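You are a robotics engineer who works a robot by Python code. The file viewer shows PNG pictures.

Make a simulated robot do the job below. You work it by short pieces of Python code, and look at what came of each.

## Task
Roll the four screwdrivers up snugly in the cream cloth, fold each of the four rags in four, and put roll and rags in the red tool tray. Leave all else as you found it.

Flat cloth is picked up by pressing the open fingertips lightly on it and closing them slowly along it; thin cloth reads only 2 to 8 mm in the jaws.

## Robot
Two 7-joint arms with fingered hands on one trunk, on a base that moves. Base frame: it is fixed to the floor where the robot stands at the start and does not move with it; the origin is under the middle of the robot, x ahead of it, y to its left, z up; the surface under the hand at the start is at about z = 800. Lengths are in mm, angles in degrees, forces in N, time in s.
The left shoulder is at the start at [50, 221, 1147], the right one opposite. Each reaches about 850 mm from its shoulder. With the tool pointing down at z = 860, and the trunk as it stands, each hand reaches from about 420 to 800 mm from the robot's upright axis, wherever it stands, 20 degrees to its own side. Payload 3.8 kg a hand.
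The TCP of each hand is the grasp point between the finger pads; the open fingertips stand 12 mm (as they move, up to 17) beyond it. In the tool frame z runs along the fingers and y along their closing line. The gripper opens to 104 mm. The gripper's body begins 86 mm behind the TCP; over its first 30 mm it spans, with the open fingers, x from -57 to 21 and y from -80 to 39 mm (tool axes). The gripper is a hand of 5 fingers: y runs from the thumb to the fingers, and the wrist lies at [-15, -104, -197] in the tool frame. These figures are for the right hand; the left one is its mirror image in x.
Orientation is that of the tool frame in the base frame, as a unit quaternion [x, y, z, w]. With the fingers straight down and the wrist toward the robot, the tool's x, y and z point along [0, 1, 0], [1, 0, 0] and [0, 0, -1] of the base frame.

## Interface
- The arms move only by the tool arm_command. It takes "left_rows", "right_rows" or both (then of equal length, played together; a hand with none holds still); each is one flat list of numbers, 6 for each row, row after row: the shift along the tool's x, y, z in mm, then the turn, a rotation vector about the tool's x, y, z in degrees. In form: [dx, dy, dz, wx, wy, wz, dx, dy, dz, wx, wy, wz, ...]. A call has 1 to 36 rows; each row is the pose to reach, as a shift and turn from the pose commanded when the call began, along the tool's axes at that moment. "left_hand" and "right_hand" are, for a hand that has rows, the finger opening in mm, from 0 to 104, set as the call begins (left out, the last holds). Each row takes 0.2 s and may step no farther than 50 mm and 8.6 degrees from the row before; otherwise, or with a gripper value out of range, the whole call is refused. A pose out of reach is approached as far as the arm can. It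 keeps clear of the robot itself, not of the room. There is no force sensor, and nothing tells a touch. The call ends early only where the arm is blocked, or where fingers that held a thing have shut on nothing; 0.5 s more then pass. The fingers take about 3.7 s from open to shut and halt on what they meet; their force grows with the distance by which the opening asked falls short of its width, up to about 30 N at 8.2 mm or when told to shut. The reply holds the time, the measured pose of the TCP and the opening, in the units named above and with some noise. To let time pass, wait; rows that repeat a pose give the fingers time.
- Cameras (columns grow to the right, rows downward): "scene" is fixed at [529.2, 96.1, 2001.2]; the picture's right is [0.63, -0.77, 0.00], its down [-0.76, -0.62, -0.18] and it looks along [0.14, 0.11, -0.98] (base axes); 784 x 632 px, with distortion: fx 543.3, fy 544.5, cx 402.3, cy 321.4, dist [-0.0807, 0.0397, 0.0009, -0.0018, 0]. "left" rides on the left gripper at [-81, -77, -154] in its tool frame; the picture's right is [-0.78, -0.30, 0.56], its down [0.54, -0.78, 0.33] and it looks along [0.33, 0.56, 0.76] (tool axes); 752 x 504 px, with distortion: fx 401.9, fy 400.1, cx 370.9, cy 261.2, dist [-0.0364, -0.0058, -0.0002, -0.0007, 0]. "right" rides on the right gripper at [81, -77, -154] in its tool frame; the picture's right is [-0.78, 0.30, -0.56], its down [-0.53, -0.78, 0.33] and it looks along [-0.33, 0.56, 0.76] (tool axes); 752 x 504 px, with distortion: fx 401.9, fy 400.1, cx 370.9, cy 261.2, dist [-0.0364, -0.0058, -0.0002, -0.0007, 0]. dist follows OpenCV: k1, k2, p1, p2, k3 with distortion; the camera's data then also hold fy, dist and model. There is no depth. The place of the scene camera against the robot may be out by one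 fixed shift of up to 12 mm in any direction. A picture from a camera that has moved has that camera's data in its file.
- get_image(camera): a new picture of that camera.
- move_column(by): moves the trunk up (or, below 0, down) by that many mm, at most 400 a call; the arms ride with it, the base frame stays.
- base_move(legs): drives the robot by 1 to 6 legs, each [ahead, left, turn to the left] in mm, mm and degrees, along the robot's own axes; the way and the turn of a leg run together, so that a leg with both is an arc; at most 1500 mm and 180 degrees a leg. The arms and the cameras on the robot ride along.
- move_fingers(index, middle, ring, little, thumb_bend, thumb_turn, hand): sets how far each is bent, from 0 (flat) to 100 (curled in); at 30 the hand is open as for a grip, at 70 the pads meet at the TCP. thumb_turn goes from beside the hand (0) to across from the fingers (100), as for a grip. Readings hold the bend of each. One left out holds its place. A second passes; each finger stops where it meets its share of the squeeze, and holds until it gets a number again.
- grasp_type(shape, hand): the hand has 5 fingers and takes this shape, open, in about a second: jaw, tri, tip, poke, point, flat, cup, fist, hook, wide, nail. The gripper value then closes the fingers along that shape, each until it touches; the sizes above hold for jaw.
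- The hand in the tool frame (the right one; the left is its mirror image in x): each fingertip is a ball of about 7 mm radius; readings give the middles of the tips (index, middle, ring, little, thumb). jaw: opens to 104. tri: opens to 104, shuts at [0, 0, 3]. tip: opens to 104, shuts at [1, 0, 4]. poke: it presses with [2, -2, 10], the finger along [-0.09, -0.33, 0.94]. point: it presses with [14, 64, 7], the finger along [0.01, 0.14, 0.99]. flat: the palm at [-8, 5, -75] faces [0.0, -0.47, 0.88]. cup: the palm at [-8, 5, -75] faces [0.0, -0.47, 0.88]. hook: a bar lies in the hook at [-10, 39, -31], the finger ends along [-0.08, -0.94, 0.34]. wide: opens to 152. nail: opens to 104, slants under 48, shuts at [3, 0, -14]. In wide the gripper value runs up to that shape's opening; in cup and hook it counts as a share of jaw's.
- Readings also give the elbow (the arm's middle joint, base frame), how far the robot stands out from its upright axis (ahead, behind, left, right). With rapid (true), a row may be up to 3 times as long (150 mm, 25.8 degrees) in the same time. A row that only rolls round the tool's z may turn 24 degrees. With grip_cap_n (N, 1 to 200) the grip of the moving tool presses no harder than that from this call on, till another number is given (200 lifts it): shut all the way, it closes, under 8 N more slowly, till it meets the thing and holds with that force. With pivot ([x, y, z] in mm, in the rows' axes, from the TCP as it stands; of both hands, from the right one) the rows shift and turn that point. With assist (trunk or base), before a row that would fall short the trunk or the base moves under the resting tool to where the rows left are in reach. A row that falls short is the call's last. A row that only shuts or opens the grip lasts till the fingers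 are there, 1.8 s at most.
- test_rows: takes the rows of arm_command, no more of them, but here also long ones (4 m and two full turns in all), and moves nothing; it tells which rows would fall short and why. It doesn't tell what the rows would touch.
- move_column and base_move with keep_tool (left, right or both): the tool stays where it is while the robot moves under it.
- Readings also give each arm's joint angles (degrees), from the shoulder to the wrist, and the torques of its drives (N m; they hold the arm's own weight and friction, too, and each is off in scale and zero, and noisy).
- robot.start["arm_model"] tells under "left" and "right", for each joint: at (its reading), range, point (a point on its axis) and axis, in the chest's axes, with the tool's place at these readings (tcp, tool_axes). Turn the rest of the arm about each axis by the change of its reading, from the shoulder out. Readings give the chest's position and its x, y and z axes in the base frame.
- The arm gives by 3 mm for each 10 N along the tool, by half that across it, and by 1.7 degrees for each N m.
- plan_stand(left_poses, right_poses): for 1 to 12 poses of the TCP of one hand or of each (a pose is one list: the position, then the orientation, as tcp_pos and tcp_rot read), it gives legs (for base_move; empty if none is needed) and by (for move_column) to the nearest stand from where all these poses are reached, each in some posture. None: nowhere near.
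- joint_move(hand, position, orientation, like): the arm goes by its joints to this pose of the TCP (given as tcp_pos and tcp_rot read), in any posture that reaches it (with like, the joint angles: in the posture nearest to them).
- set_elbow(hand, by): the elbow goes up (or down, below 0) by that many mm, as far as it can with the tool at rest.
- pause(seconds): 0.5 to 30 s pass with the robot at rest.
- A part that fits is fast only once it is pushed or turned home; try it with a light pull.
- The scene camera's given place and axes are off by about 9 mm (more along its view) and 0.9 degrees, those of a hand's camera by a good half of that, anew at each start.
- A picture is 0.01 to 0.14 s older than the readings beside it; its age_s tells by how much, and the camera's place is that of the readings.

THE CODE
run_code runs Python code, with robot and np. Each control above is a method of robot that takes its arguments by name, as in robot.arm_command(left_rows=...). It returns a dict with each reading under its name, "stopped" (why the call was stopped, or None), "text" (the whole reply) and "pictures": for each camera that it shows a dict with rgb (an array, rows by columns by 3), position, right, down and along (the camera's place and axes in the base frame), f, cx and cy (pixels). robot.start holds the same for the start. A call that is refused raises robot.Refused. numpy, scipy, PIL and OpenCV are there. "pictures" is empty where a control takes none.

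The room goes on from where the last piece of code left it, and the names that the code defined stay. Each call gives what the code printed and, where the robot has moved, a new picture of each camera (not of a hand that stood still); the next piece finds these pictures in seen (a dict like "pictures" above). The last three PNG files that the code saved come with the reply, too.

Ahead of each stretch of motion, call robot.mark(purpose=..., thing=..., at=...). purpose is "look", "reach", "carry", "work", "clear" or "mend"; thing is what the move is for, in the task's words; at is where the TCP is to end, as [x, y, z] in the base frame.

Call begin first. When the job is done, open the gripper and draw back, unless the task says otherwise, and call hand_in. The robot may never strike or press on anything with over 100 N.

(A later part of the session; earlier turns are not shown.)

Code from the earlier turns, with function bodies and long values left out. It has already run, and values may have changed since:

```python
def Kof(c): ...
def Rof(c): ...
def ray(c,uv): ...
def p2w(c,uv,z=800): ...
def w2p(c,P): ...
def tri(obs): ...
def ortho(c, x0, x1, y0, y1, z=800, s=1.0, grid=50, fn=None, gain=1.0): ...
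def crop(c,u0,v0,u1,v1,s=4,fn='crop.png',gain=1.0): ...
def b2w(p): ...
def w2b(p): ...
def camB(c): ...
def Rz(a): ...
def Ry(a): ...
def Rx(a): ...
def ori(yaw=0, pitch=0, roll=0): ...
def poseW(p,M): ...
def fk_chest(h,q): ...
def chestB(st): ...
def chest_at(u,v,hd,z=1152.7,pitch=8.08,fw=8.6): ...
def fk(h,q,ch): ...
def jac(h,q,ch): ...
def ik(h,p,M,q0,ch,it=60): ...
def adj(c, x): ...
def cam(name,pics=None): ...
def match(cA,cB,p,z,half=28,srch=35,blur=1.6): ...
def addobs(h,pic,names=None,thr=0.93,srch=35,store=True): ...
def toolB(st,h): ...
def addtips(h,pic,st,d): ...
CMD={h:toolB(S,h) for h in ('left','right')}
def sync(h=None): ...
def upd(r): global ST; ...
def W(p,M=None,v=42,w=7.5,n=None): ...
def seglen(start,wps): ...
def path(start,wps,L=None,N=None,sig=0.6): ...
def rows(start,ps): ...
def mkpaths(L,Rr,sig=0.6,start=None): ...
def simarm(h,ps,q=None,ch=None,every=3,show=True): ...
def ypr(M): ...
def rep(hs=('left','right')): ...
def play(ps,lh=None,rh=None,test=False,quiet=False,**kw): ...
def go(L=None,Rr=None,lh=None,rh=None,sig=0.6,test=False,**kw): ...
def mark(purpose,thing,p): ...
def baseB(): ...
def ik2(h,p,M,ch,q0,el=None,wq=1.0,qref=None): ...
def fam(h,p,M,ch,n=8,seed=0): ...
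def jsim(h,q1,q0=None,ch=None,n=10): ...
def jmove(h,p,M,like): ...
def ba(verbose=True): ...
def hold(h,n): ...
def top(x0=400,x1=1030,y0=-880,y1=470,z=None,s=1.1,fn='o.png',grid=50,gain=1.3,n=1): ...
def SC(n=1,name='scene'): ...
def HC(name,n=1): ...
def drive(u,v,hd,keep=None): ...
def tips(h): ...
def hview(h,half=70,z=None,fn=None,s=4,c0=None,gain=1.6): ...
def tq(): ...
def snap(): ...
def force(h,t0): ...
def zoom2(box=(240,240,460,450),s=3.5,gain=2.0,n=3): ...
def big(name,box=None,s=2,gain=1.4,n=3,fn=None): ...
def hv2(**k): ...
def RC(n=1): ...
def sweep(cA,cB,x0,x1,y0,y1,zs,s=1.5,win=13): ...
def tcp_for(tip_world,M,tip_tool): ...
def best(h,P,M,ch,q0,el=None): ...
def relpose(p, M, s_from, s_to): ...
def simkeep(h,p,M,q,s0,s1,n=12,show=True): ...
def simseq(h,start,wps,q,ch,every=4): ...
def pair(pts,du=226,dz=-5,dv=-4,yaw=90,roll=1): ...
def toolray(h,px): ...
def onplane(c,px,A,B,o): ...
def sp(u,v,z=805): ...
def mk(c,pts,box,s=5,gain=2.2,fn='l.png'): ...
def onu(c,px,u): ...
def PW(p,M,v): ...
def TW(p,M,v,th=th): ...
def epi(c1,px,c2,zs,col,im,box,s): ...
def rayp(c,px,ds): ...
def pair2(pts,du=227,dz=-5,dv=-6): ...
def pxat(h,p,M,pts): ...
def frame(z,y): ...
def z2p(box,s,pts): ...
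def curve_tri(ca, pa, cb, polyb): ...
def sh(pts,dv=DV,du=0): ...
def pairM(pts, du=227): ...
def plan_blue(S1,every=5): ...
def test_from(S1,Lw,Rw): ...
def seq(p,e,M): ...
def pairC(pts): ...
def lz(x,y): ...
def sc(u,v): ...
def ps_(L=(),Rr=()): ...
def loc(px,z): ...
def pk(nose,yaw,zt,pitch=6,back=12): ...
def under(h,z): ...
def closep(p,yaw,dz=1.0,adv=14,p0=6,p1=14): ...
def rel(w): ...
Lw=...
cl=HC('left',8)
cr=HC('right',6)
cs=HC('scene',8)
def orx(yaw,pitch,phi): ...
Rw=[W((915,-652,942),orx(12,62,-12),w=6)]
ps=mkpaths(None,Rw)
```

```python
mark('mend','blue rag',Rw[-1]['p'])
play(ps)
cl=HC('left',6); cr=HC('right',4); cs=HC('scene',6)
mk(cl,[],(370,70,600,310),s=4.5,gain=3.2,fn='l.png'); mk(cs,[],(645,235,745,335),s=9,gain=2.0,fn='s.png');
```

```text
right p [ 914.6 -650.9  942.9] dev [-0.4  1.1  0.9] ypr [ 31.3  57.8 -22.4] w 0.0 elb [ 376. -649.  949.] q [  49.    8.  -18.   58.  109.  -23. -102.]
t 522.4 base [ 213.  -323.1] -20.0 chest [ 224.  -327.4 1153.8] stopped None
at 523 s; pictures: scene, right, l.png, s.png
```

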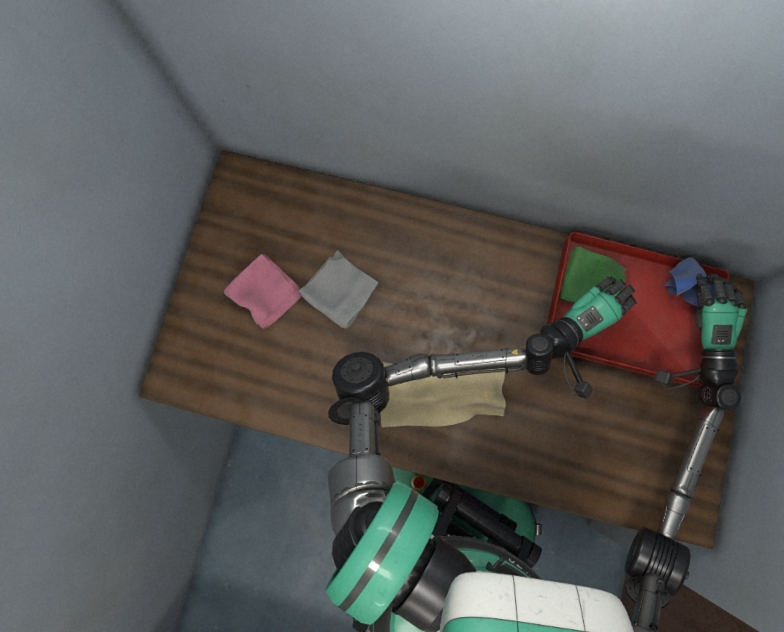

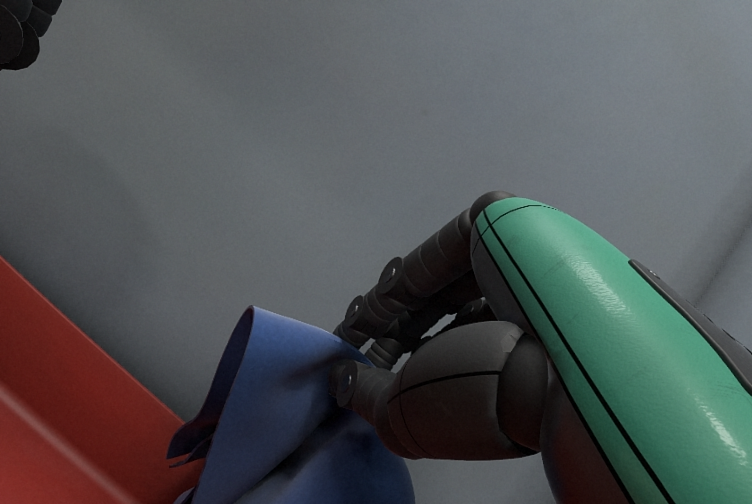

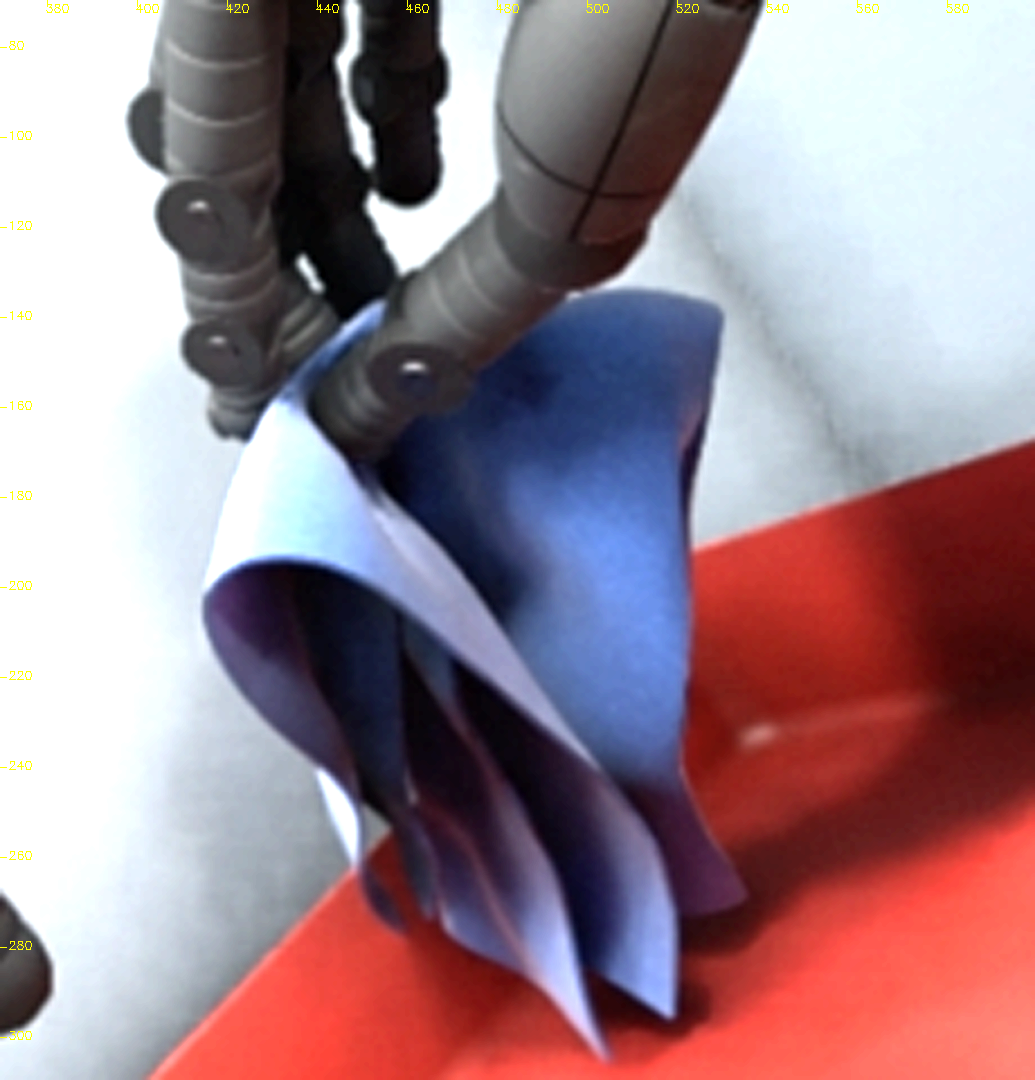

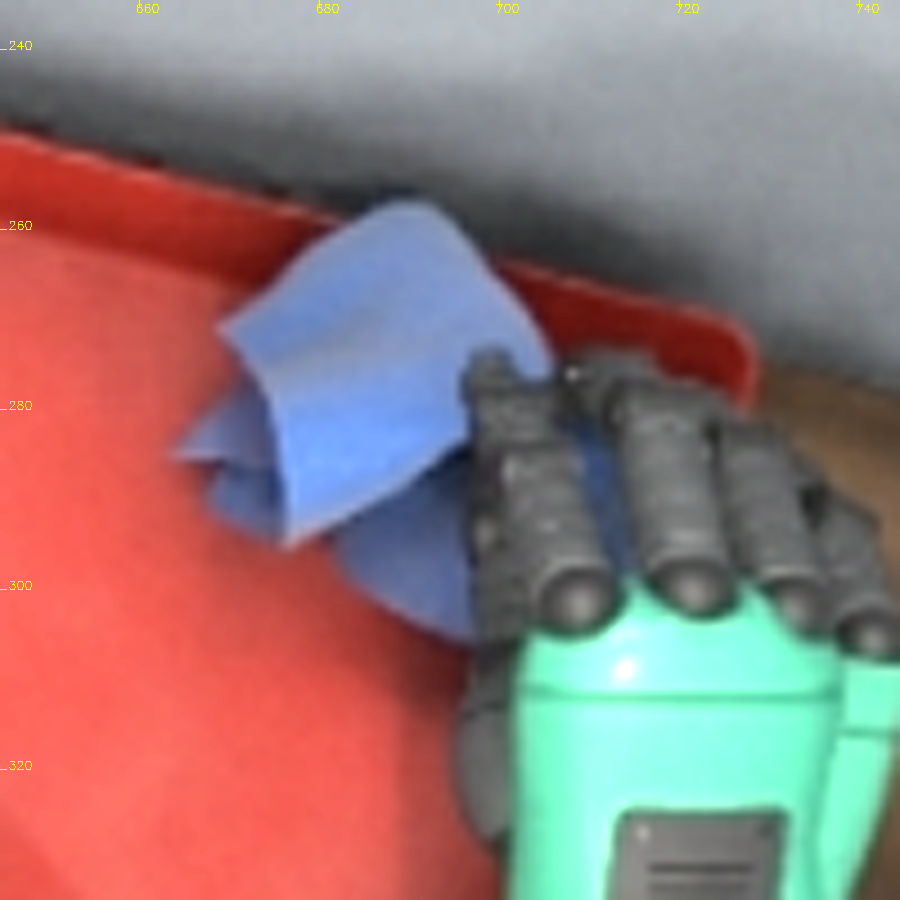

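```python
SPH=[((0,-26,-35),12),((0,-40,-68),22),((-18,-48,-105),34),((-18,-70,-145),38),((-15,-104,-197),48),((81,-87,-168),24),((40,-90,-170),9),((-45,-10,-80),16)]
def rimclear(h,ps,un,zr,extra=0):
    out=[]
    for p,M in ps:
        best=1e9
        for i,(c,r) in enumerate(SPH):
            c=np.array(c,float)*([-1,1,1] if h=='left' else 1)
            if i<2: c=c+[0,-extra*(0.8 if i==0 else 0.4),0]
            q=p+M@c; du=max(abs(q[0]-(un-3))-3,0); dz=max(q[2]-zr,0); best=min(best,np.hypot(du,dz)-r)
        out.append(best)
    return np.round(out)
pts=[(957,-650,942,8,52,-12,20),(955,-650,930,8,52,-12,10),(905,-648,914,8,48,-10,22),(850,-645,877,8,34,-6,22),(810,-643,840,8,20,-2,20),(801,-642,826,8,15,0,9)]
Rw=[W((u,v,z),orx(y,p,f),v=s) for u,v,z,y,p,f,s in pts]
ps=mkpaths(None,Rw); simarm('right',ps['right']); print(rimclear('right',ps['right'],722,852))
print(np.round([np.linalg.norm(a[0]+a[1]@[81,-87,-168]-CMD['left'][0]-CMD['left'][1]@[-81,-87,-168]) for a in ps['right']]))
print(np.round([min(np.linalg.norm(a[0]+a[1]@[81,-87,-168]-tips('left'),axis=1)) for a in ps['right']]))
play(ps,test=True)
```

```text
right 0 [ 925.8 -651.5  942. ] q [ 52.   8. -21.  55. 107. -19. -96.] err 0.0 0.0 elb [ 385. -653.  960.] wr [ 710. -705.  964.]
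right 3 [ 950.5 -649.8  930.6] q [ 61.  10. -38.  48.  96. -10. -73.] err 0.0 0.0 elb [ 407. -664.  994.] wr [ 735. -686.  980.]
right 6 [ 896.6 -647.5  907.9] q [ 49.  15. -31.  69.  46. -19. -24.] err 0.0 0.0 elb [ 359. -678.  949.] wr [ 687. -682.  978.]
right 9 [ 845.9 -644.8  872.7] q [ 42.  15. -25.  80.  33. -37. -13.] err 0.0 0.0 elb [ 333. -671.  926.] wr [ 656. -676.  987.]
right 12 [ 808.7 -642.8  837.2] q [ 41.  16. -25.  82.  33. -51.  -8.] err 0.0 0.0 elb [ 327. -675.  924.] wr [ 649. -676.  991.]
right 14 [ 801. -642.  826.] q [ 41.  16. -25.  81.  33. -54.  -7.] err 0.1 0.0 elb [ 329. -676.  926.] wr [ 653. -678.  990.]
[64. 78. 85. 81. 77. 76. 78. 75. 67. 57. 44. 33. 24. 18. 15.]
[186. 184. 186. 184. 175. 165. 156. 149. 144. 140. 139. 138. 138. 139. 139.]
[151. 132. 119. 118. 129. 144. 157. 169. 179. 186. 191. 195. 196. 196. 195.]
15 rows: every row is in reach
right fingertips at the last pose, as now bent (base frame): [[1001.0, -230.0, 823.0], [1009.0, -246.0, 823.0], [1013.0, -262.0, 826.0], [1020.0, -276.0, 839.0], [990.0, -243.0, 821.0]]
at 523 s; pictures: scene
```

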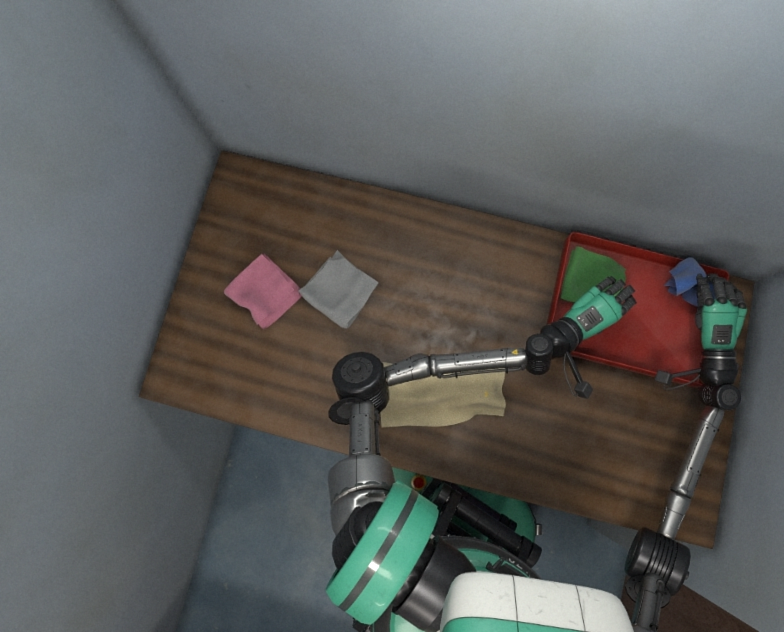

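```python
pts=[(957,-650,943,8,52,-12,20),(955,-650,931,8,52,-12,10),(905,-648,916,8,48,-10,22),(865,-646,890,8,38,-7,22)]
Rw=[W((u,v,z),orx(y,p,f),v=s) for u,v,z,y,p,f,s in pts]
mark('mend','blue rag',(801,-642,826))
go(None,Rw)
cl=HC('left',6); cr=HC('right',4); cs=HC('scene',6)
mk(cl,[],(420,100,680,340),s=4.2,gain=3.0,fn='l.png'); mk(cs,[],(635,245,735,345),s=9,gain=2.0,fn='s.png');
```

```text
right p [ 864.5 -645.   891. ] dev [-0.5  1.   1. ] ypr [13.3 36.7 -8.5] w 0.0 elb [ 341. -669.  930.] q [ 43.  14. -25.  77.  36. -31. -17.]
t 525.1 base [ 213.  -323.1] -20.0 chest [ 223.8 -327.4 1154. ] stopped None
at 525 s; pictures: scene, right, l.png, s.png
```

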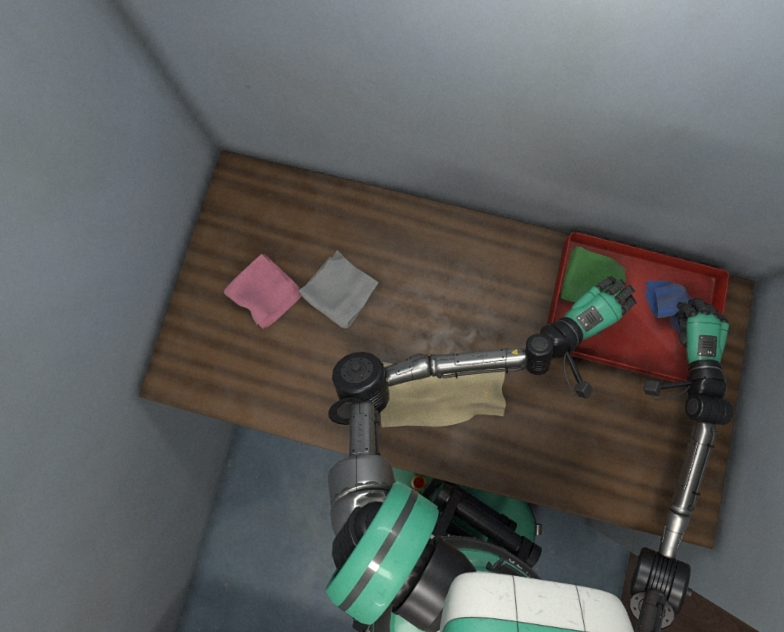

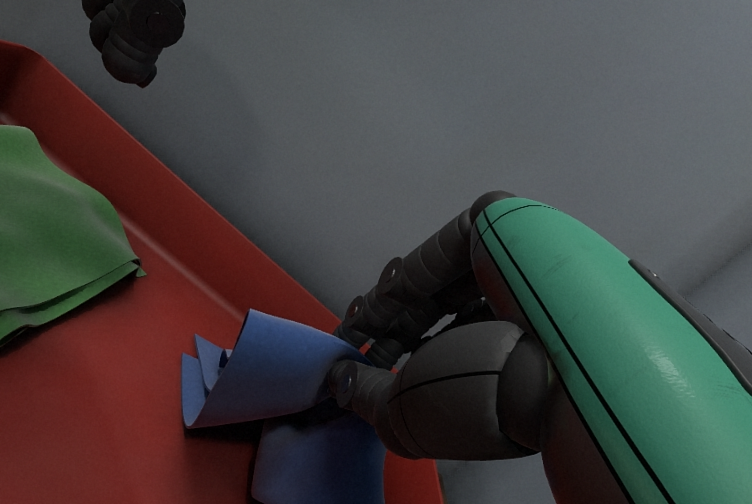

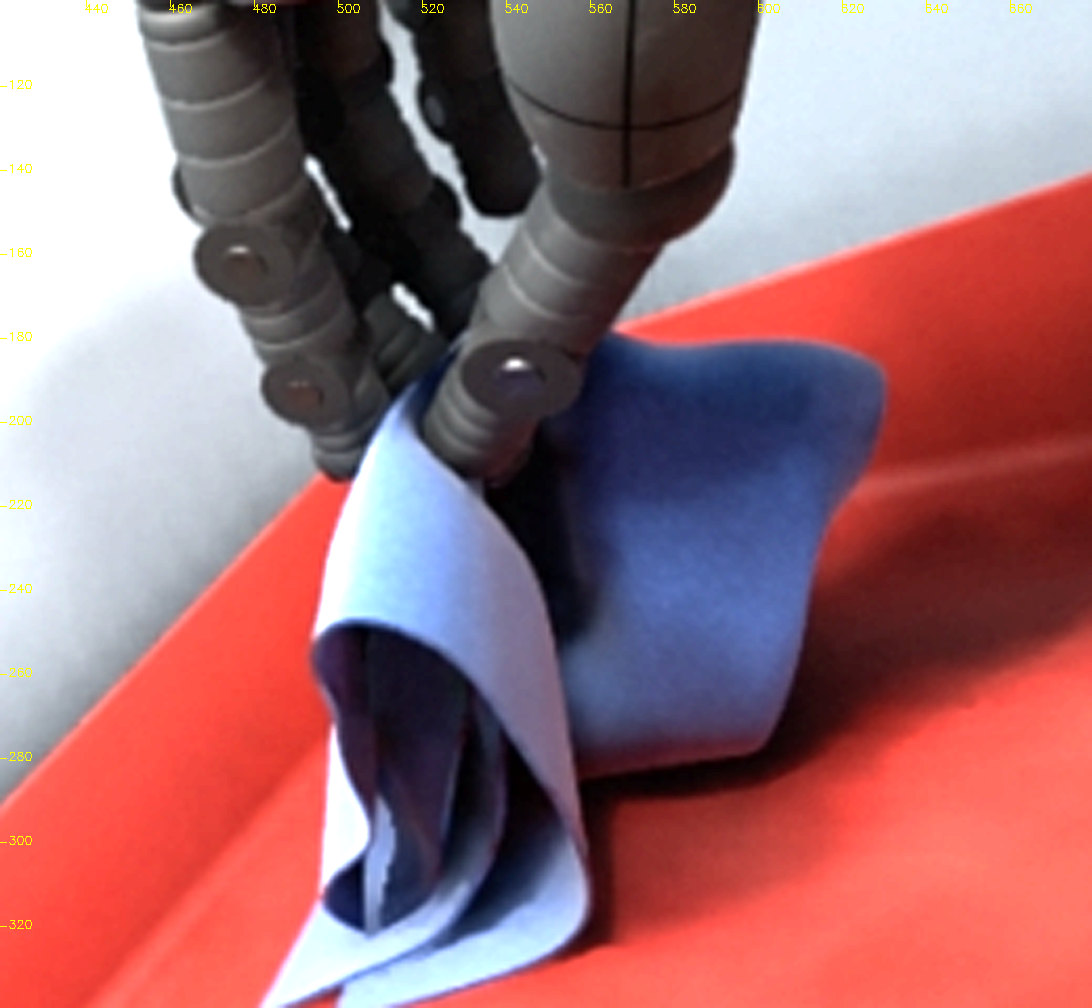

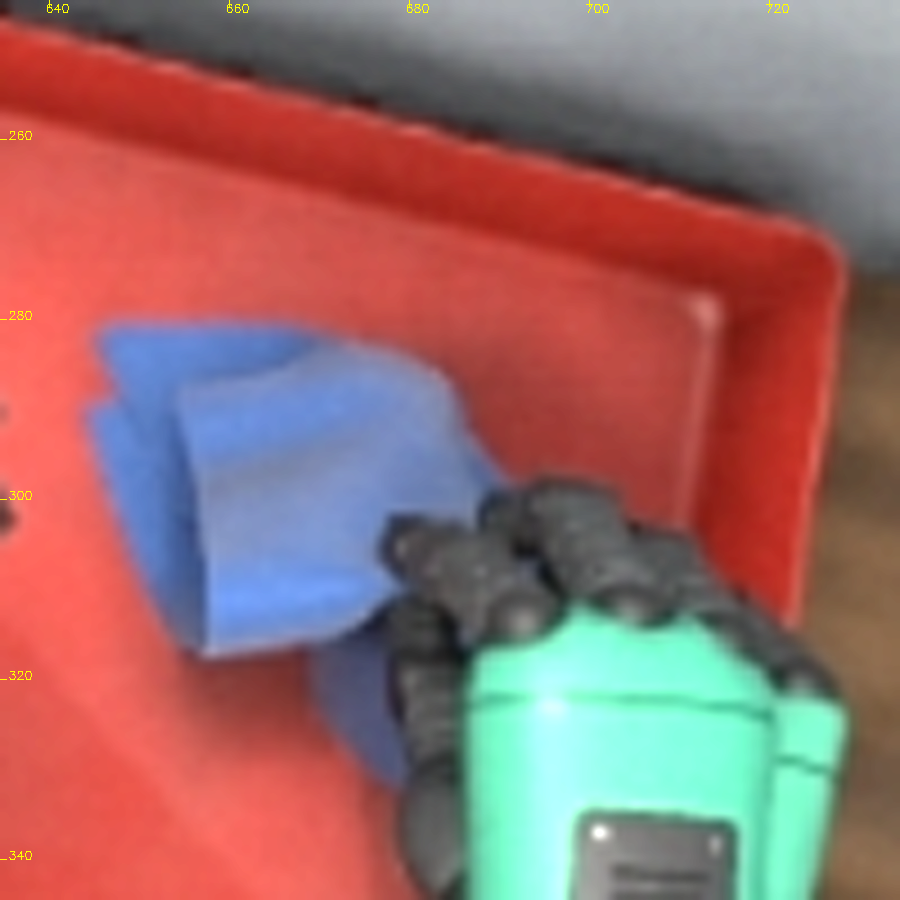

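```python
pts=[(826,-629,868,12,27,-9,16),(804,-615,843,15,17,-8,14),(800,-613,825,15,14,-2,9)]
Rw=[W((u,v,z),orx(y,p,f),v=s) for u,v,z,y,p,f,s in pts]
ps=mkpaths(None,Rw); print(rimclear('right',ps['right'],722,852))
play(ps)
cl=HC('left',6); cr=HC('right',4); cs=HC('scene',6)
mk(cl,[],(440,160,752,440),s=3.6,gain=2.8,fn='l.png'); mk(cs,[],(615,265,735,375),s=8,gain=2.0,fn='s.png');
```

```text
[68. 63. 55. 47. 40. 33. 26. 20. 17.]
right p [ 799.2 -613.1  825.2] dev [-0.8 -0.1  0.2] ypr [15.7 13.8 -2. ] w 0.0 elb [ 336. -673.  929.] q [ 42.  16. -28.  81.  37. -56. -13.]
t 528.0 base [ 213.  -323.1] -20.0 chest [ 223.7 -327.3 1154. ] stopped None
at 528 s; pictures: scene, right, l.png, s.png
```

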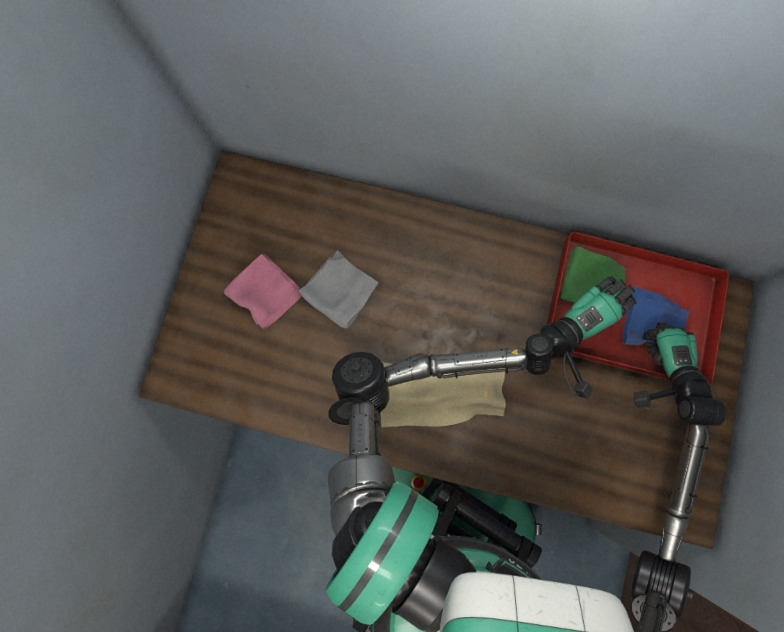

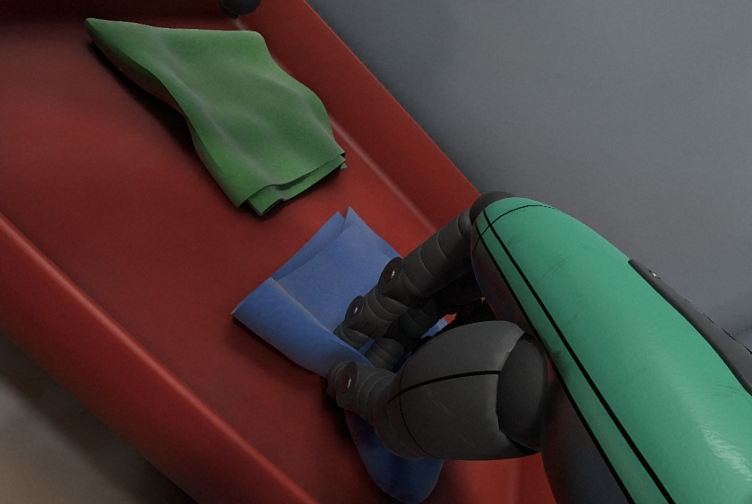

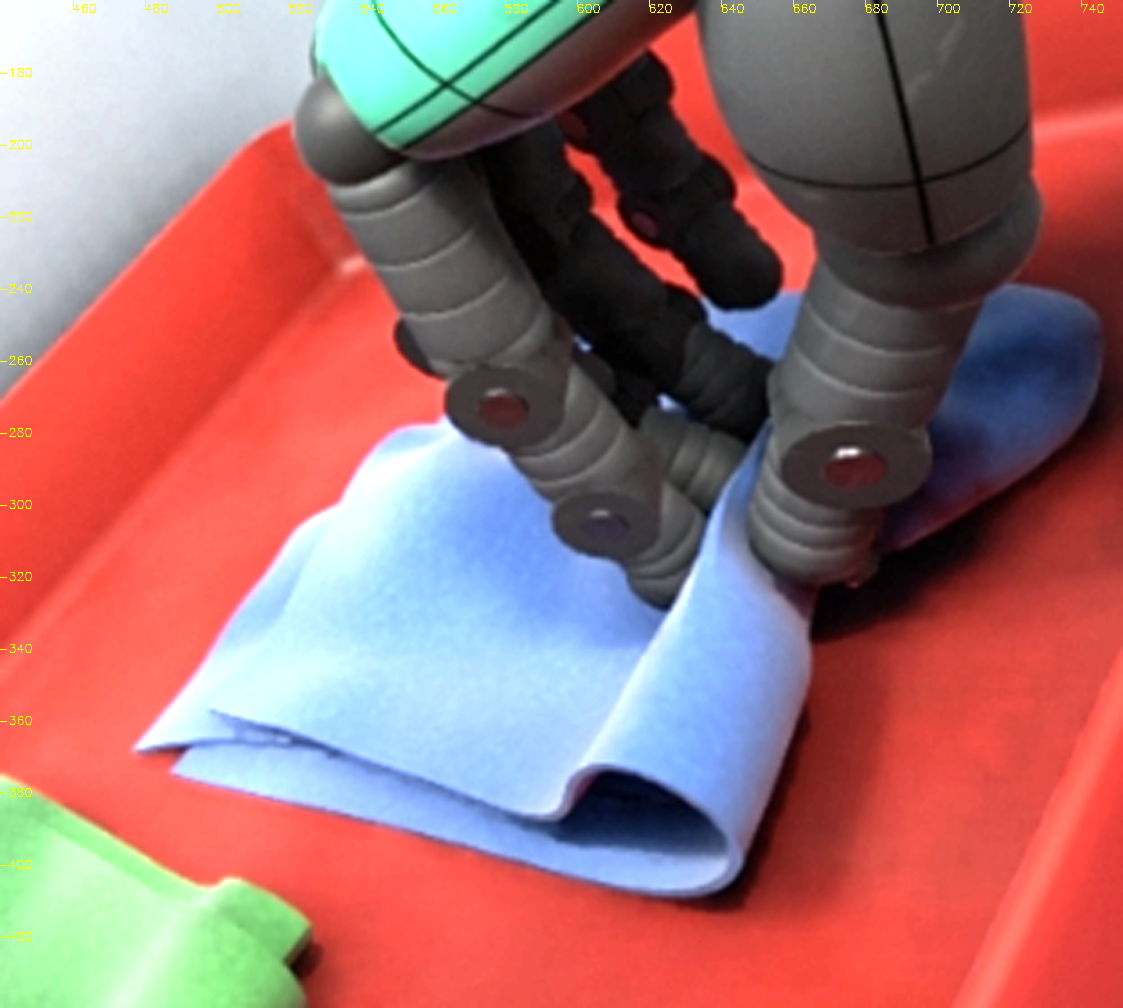

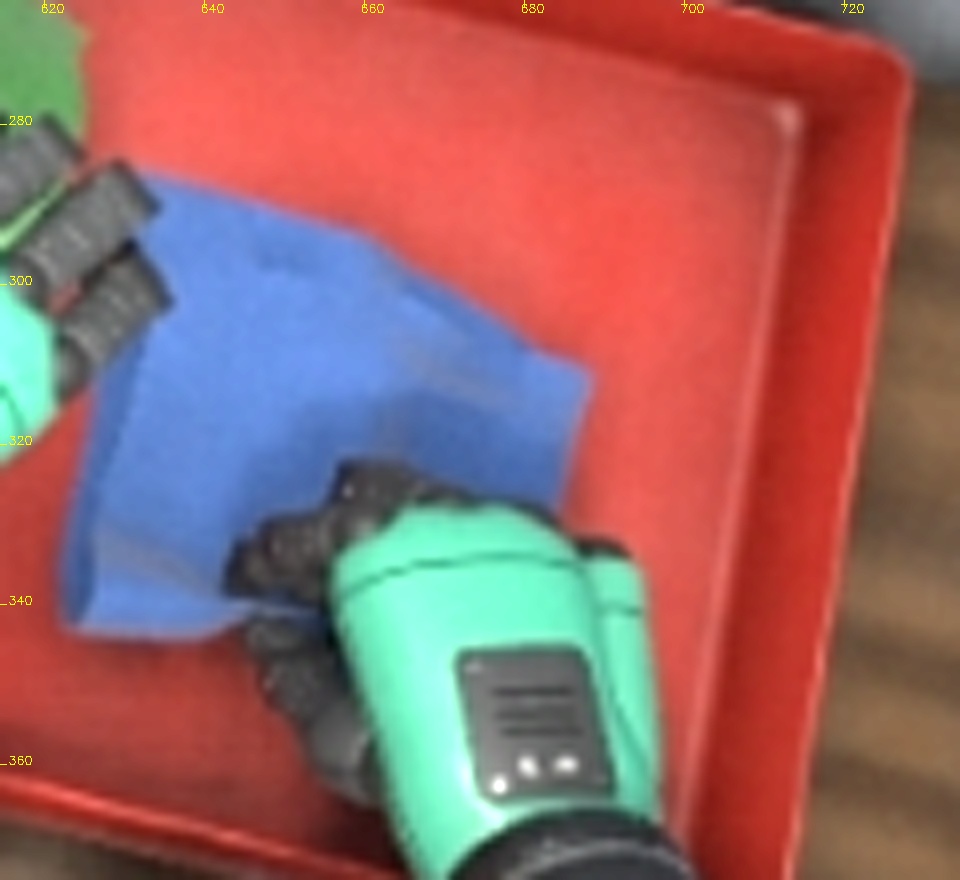

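```python
cr=HC('right',3); print(p2w(cr,np.array([(349,207),(336,212),(233,316),(420,500)],float),808))
Rw=[W((803,-613,822.5),ori(16,16,-1),n=1.5),W((835,-616,822),ori(20,24,0),n=4.5),W((860,-619,822.5),ori(23,31,0),n=4)]
ps=mkpaths(None,Rw); print(rimclear('right',ps['right'],722,852)); simarm('right',ps['right'],every=5)
mark('carry','blue rag',Rw[-1]['p'])
play(ps)
top(700,1030,-820,-370,z=808,s=2.6,gain=1.8,n=4)
```

```text
[[ 902.2 -565.4  808. ]
 [ 887.6 -561.8  808. ]
 [ 781.7 -562.8  808. ]
 [ 777.  -680.5  808. ]]
[16. 15. 17. 21. 25. 25. 26. 28. 28. 26. 24.]
right 0 [ 801.2 -613.   824.1] q [ 42.  15. -27.  80.  38. -55. -14.] err 0.0 0.0 elb [ 335. -672.  929.] wr [ 659. -663.  989.]
right 5 [ 831.4 -615.7  822.1] q [ 44.  14. -26.  71.  52. -44. -30.] err 0.0 0.0 elb [ 345. -669.  934.] wr [ 673. -688.  963.]
right 10 [ 860.  -619.   822.5] q [ 48.  11. -23.  59.  69. -39. -52.] err 0.0 0.0 elb [ 364. -659.  944.] wr [ 690. -707.  938.]
right p [ 859.1 -619.   822.6] dev [-0.9 -0.   0.1] ypr [23.2 30.9 -0.1] w 0.0 elb [ 362. -668.  947.] q [ 48.  13. -27.  60.  72. -37. -50.]
t 530.7 base [ 213.  -323.1] -20.0 chest [ 223.7 -327.3 1153.8] stopped None
at 531 s; pictures: scene, right, o.png
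```

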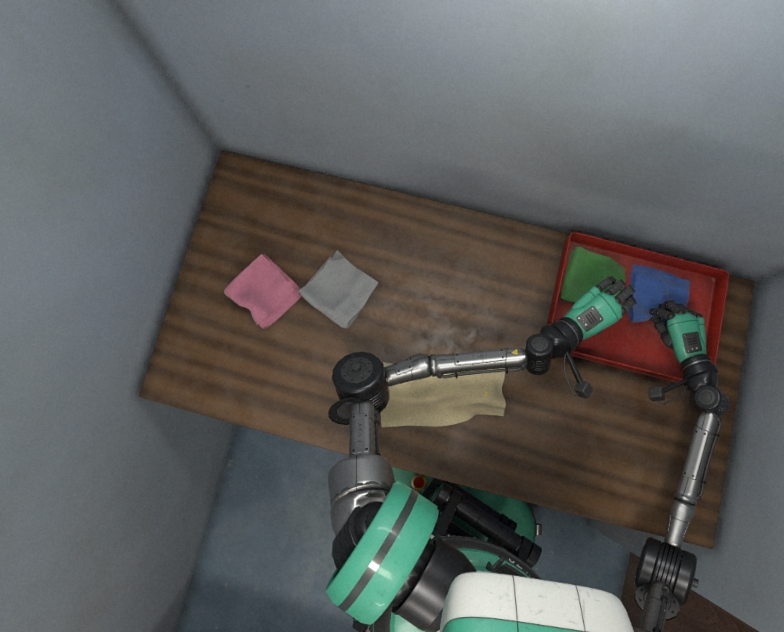

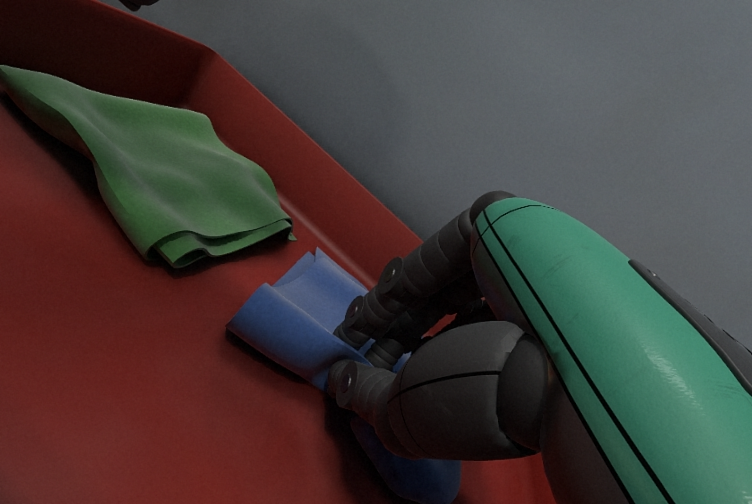

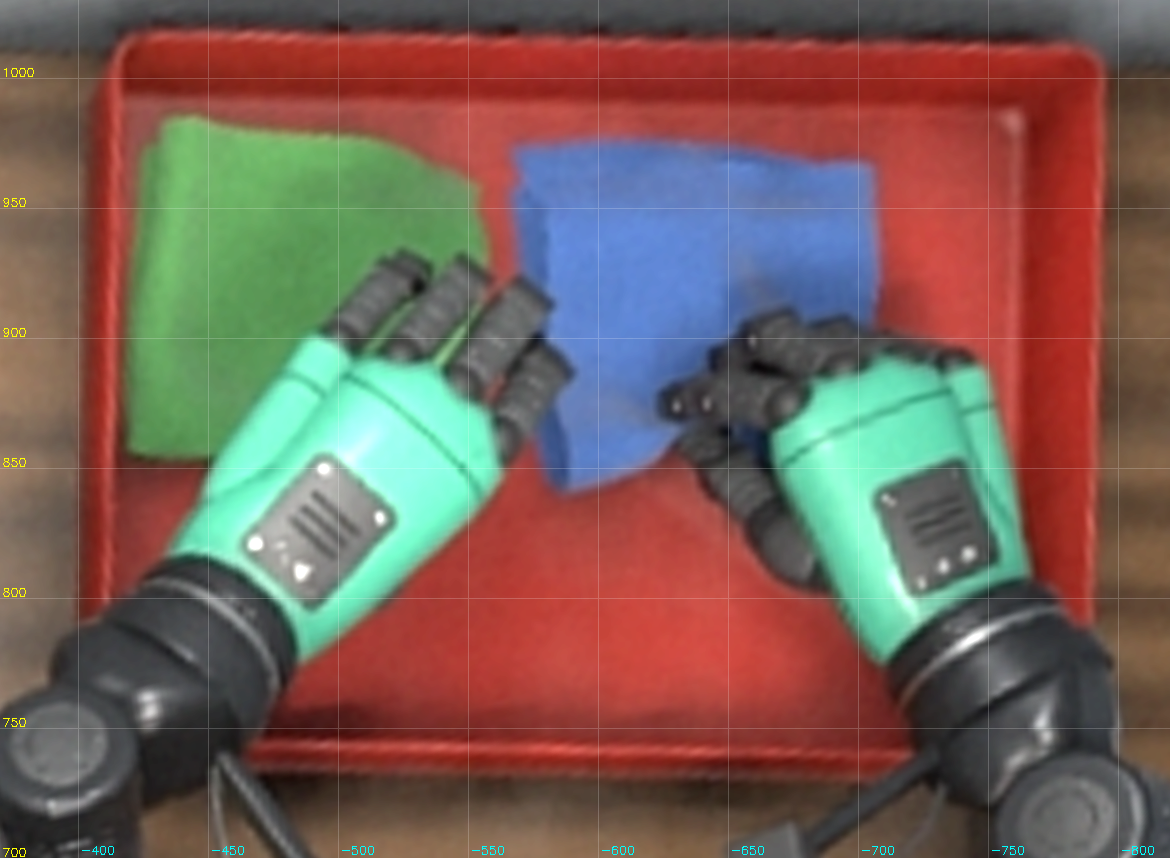

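```python
pY,MY=pk((705,97),-26,806)
n23=np.array([np.cos(np.radians(23)),np.sin(np.radians(23)),0]); p0=CMD['right'][0]
Rw=[W(p0-3*n23+[0,0,2.5],ori(23,30,0),n=1.5),W(p0-9*n23+[0,0,7.5],ori(23,29,0),n=2.5),W(p0-17*n23+[0,0,12],ori(23,28,0),n=3),W(p0-24*n23+[0,0,45],ori(21,27,0),n=2),W((780,-650,915),ori(12,25,0),n=3),W((575,-675,945),ori(3,25,0),n=6)]
Lw=[W((832,-480,925),ori(-41,40,0),n=1.5),W((820,-390,935),ori(-39,35,0),n=2.5),W((800,-265,935),ori(-36,28,0),n=3),W((785,-180,932),ori(-34,23,0),n=2),W((760,-55,920),ori(-31,16,0),n=3),W(pY+[0,0,40],MY,n=6)]
Lw=Lw[:-1]+[W((728,70,895),ori(-27,9,0),n=3.3),W(pY+[0,0,38],MY,n=2.7)]
Rw=Rw[:-1]+[W((660,-665,935),ori(7,25,0),n=3.3),W((575,-675,945),ori(3,25,0),n=2.7)]
ps=mkpaths(Lw,Rw); simarm('left',ps['left']); simarm('right',ps['right']); print(rimclear('right',ps['right'],722,852,extra=18)); play(ps,test=True)
```

```text
left 0 [ 833.8 -492.2  918.8] q [ 52.  39. -59. 102.  -4. -34.  62.] err 0.0 0.0 elb [561. -39. 986.] wr [ 688. -342.  998.]
left 3 [ 822.3 -407.6  932.7] q [ 53.  56. -58. 115.   8. -37.  61.] err 0.1 0.0 elb [ 546.   33. 1028.] wr [ 677. -269. 1031.]
left 6 [ 803.3 -285.8  934.9] q [ 50.  81. -57. 125.  22. -30.  62.] err 0.0 0.0 elb [ 489.  114. 1107.] wr [ 662. -162. 1056.]
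left 9 [ 780.8 -159.2  929.8] q [ 46. 105. -58. 127.  39. -14.  55.] err 0.0 0.0 elb [ 416.  145. 1200.] wr [ 647.  -53. 1074.]
left 12 [755.1 -36.3 916. ] q [ 26. 126. -56. 121.  50.   9.  53.] err 0.0 0.0 elb [ 392.  114. 1297.] wr [ 632.   53. 1080.]
left 15 [728.   67.  890.2] q [ 17. 130. -63. 111.  46.  23.  57.] err 0.0 0.0 elb [ 405.   97. 1318.] wr [ 616.  141. 1069.]
left 18 [716.6  91.4 849.4] q [ 15. 125. -66. 107.  46.  23.  55.] err 0.2 0.0 elb [ 416.  108. 1295.] wr [ 611.  159. 1035.]
right 0 [ 859.  -619.4  823.4] q [ 49.  13. -27.  59.  71. -37. -50.] err 0.0 0.0 elb [ 363. -668.  948.] wr [ 690. -708.  940.]
right 3 [ 852.8 -622.1  829. ] q [ 48.  14. -28.  62.  69. -39. -45.] err 0.0 0.0 elb [ 359. -674.  948.] wr [ 686. -709.  950.]
right 6 [ 845.5 -625.1  834.8] q [ 48.  16. -28.  65.  67. -40. -42.] err 0.0 0.0 elb [ 353. -681.  947.] wr [ 681. -711.  959.]
right 9 [ 827.2 -632.4  875.4] q [ 46.  21. -28.  77.  57. -44. -25.] err 0.0 0.0 elb [ 337. -699.  947.] wr [ 661. -707. 1005.]
right 12 [ 760.7 -652.1  917.4] q [ 37.  29. -23. 101.  44. -53.  -4.] err 0.0 0.0 elb [ 282. -725.  935.] wr [ 589. -702. 1052.]
right 15 [ 654.4 -665.6  935.4] q [ 18.  41. -10. 125.  42. -56.   7.] err 0.1 0.0 elb [ 183. -749.  934.] wr [ 479. -701. 1070.]
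right 18 [ 575. -675.  945.] q [ -4.  46.   8. 140.  44. -55.  11.] err 0.0 0.0 elb [ 100. -746.  948.] wr [ 398. -699. 1080.]
[ 26.  28.  31.  33.  35.  35.  36.  39.  45.  51.  53.  59.  68.  84. 109. 137. 165. 192. 208.]
19 rows: every row is in reach
left fingertips at the last pose, as now bent (base frame): [[634.0, 382.0, 848.0], [635.0, 399.0, 848.0], [636.0, 416.0, 852.0], [636.0, 431.0, 865.0], [584.0, 388.0, 844.0]]
right fingertips at the last pose, as now bent (base frame): [[812.0, -357.0, 944.0], [819.0, -373.0, 943.0], [821.0, -389.0, 945.0], [825.0, -405.0, 957.0], [801.0, -368.0, 939.0]]
at 531 s; pictures: scene
```

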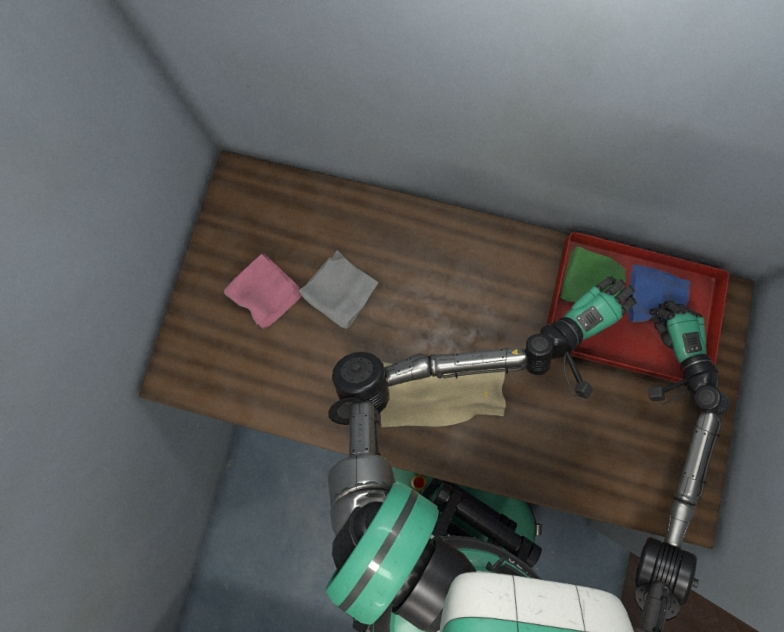

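```python
Rw=Rw[:4]+[W((815,-645,965),ori(15,31,0),n=3),W((790,-662,1075),ori(9,36,0),n=3.3),W((772,-672,1155),ori(5,40,0),n=2.7)]
ps=mkpaths(Lw,Rw); q=simarm('right',ps['right'])
mark('reach','grey rag',pY+[0,0,38])
play(ps,rh=36)
cl=HC('left',4); cs=HC('scene',6)
ortho(cs,700,1030,-820,-370,z=808,s=2.6,gain=1.8,fn='o.png')
mk(cl,under('left',802),(220,100,622,484),s=2.6,gain=1.8,fn='l.png');
```

```text
right 0 [ 859.  -619.4  823.4] q [ 49.  13. -27.  59.  71. -37. -50.] err 0.0 0.0 elb [ 363. -668.  948.] wr [ 690. -708.  940.]
right 3 [ 852.8 -622.1  829. ] q [ 48.  14. -28.  62.  69. -39. -45.] err 0.0 0.0 elb [ 359. -674.  948.] wr [ 686. -709.  950.]
right 6 [ 845.5 -625.1  834.8] q [ 48.  16. -28.  65.  67. -40. -42.] err 0.0 0.0 elb [ 353. -681.  947.] wr [ 681. -711.  959.]
right 9 [ 833.8 -631.4  884.8] q [ 48.  20. -28.  76.  58. -44. -27.] err 0.0 0.0 elb [ 342. -697.  950.] wr [ 666. -708. 1011.]
right 12 [ 811.2 -647.5  981.7] q [ 47.  24. -23.  92.  49. -51. -10.] err 0.0 0.0 elb [ 329. -718.  957.] wr [ 628. -709. 1094.]
right 15 [ 788.8 -662.5 1080.4] q [ 51.  26. -19. 102.  44. -59.   1.] err 0.0 0.0 elb [ 334. -732.  975.] wr [ 593. -708. 1178.]
right 18 [ 772. -672. 1155.] q [ 57.  27. -16. 106.  41. -64.   7.] err 0.0 0.0 elb [ 347. -740.  996.] wr [ 567. -705. 1239.]
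left p [716.2  91.7 849.2] dev [-0.4  0.3 -0.2] ypr [-26.2   6.2   0.1] w 37.0 elb [ 415.  107. 1295.] q [ 16. 126. -66. 107.  45.  23.  55.]
right p [ 771.2 -671.6 1155.9] dev [-0.8  0.4  0.9] ypr [ 5.  40.2  0. ] w 36.0 elb [ 348. -740.  994.] q [ 57.  27. -16. 106.  41. -65.   7.]
t 535.0 base [ 213.  -323.1] -20.0 chest [ 224.  -327.3 1152.2] stopped None
at 535 s; pictures: scene, right, left, o.png, l.png
```

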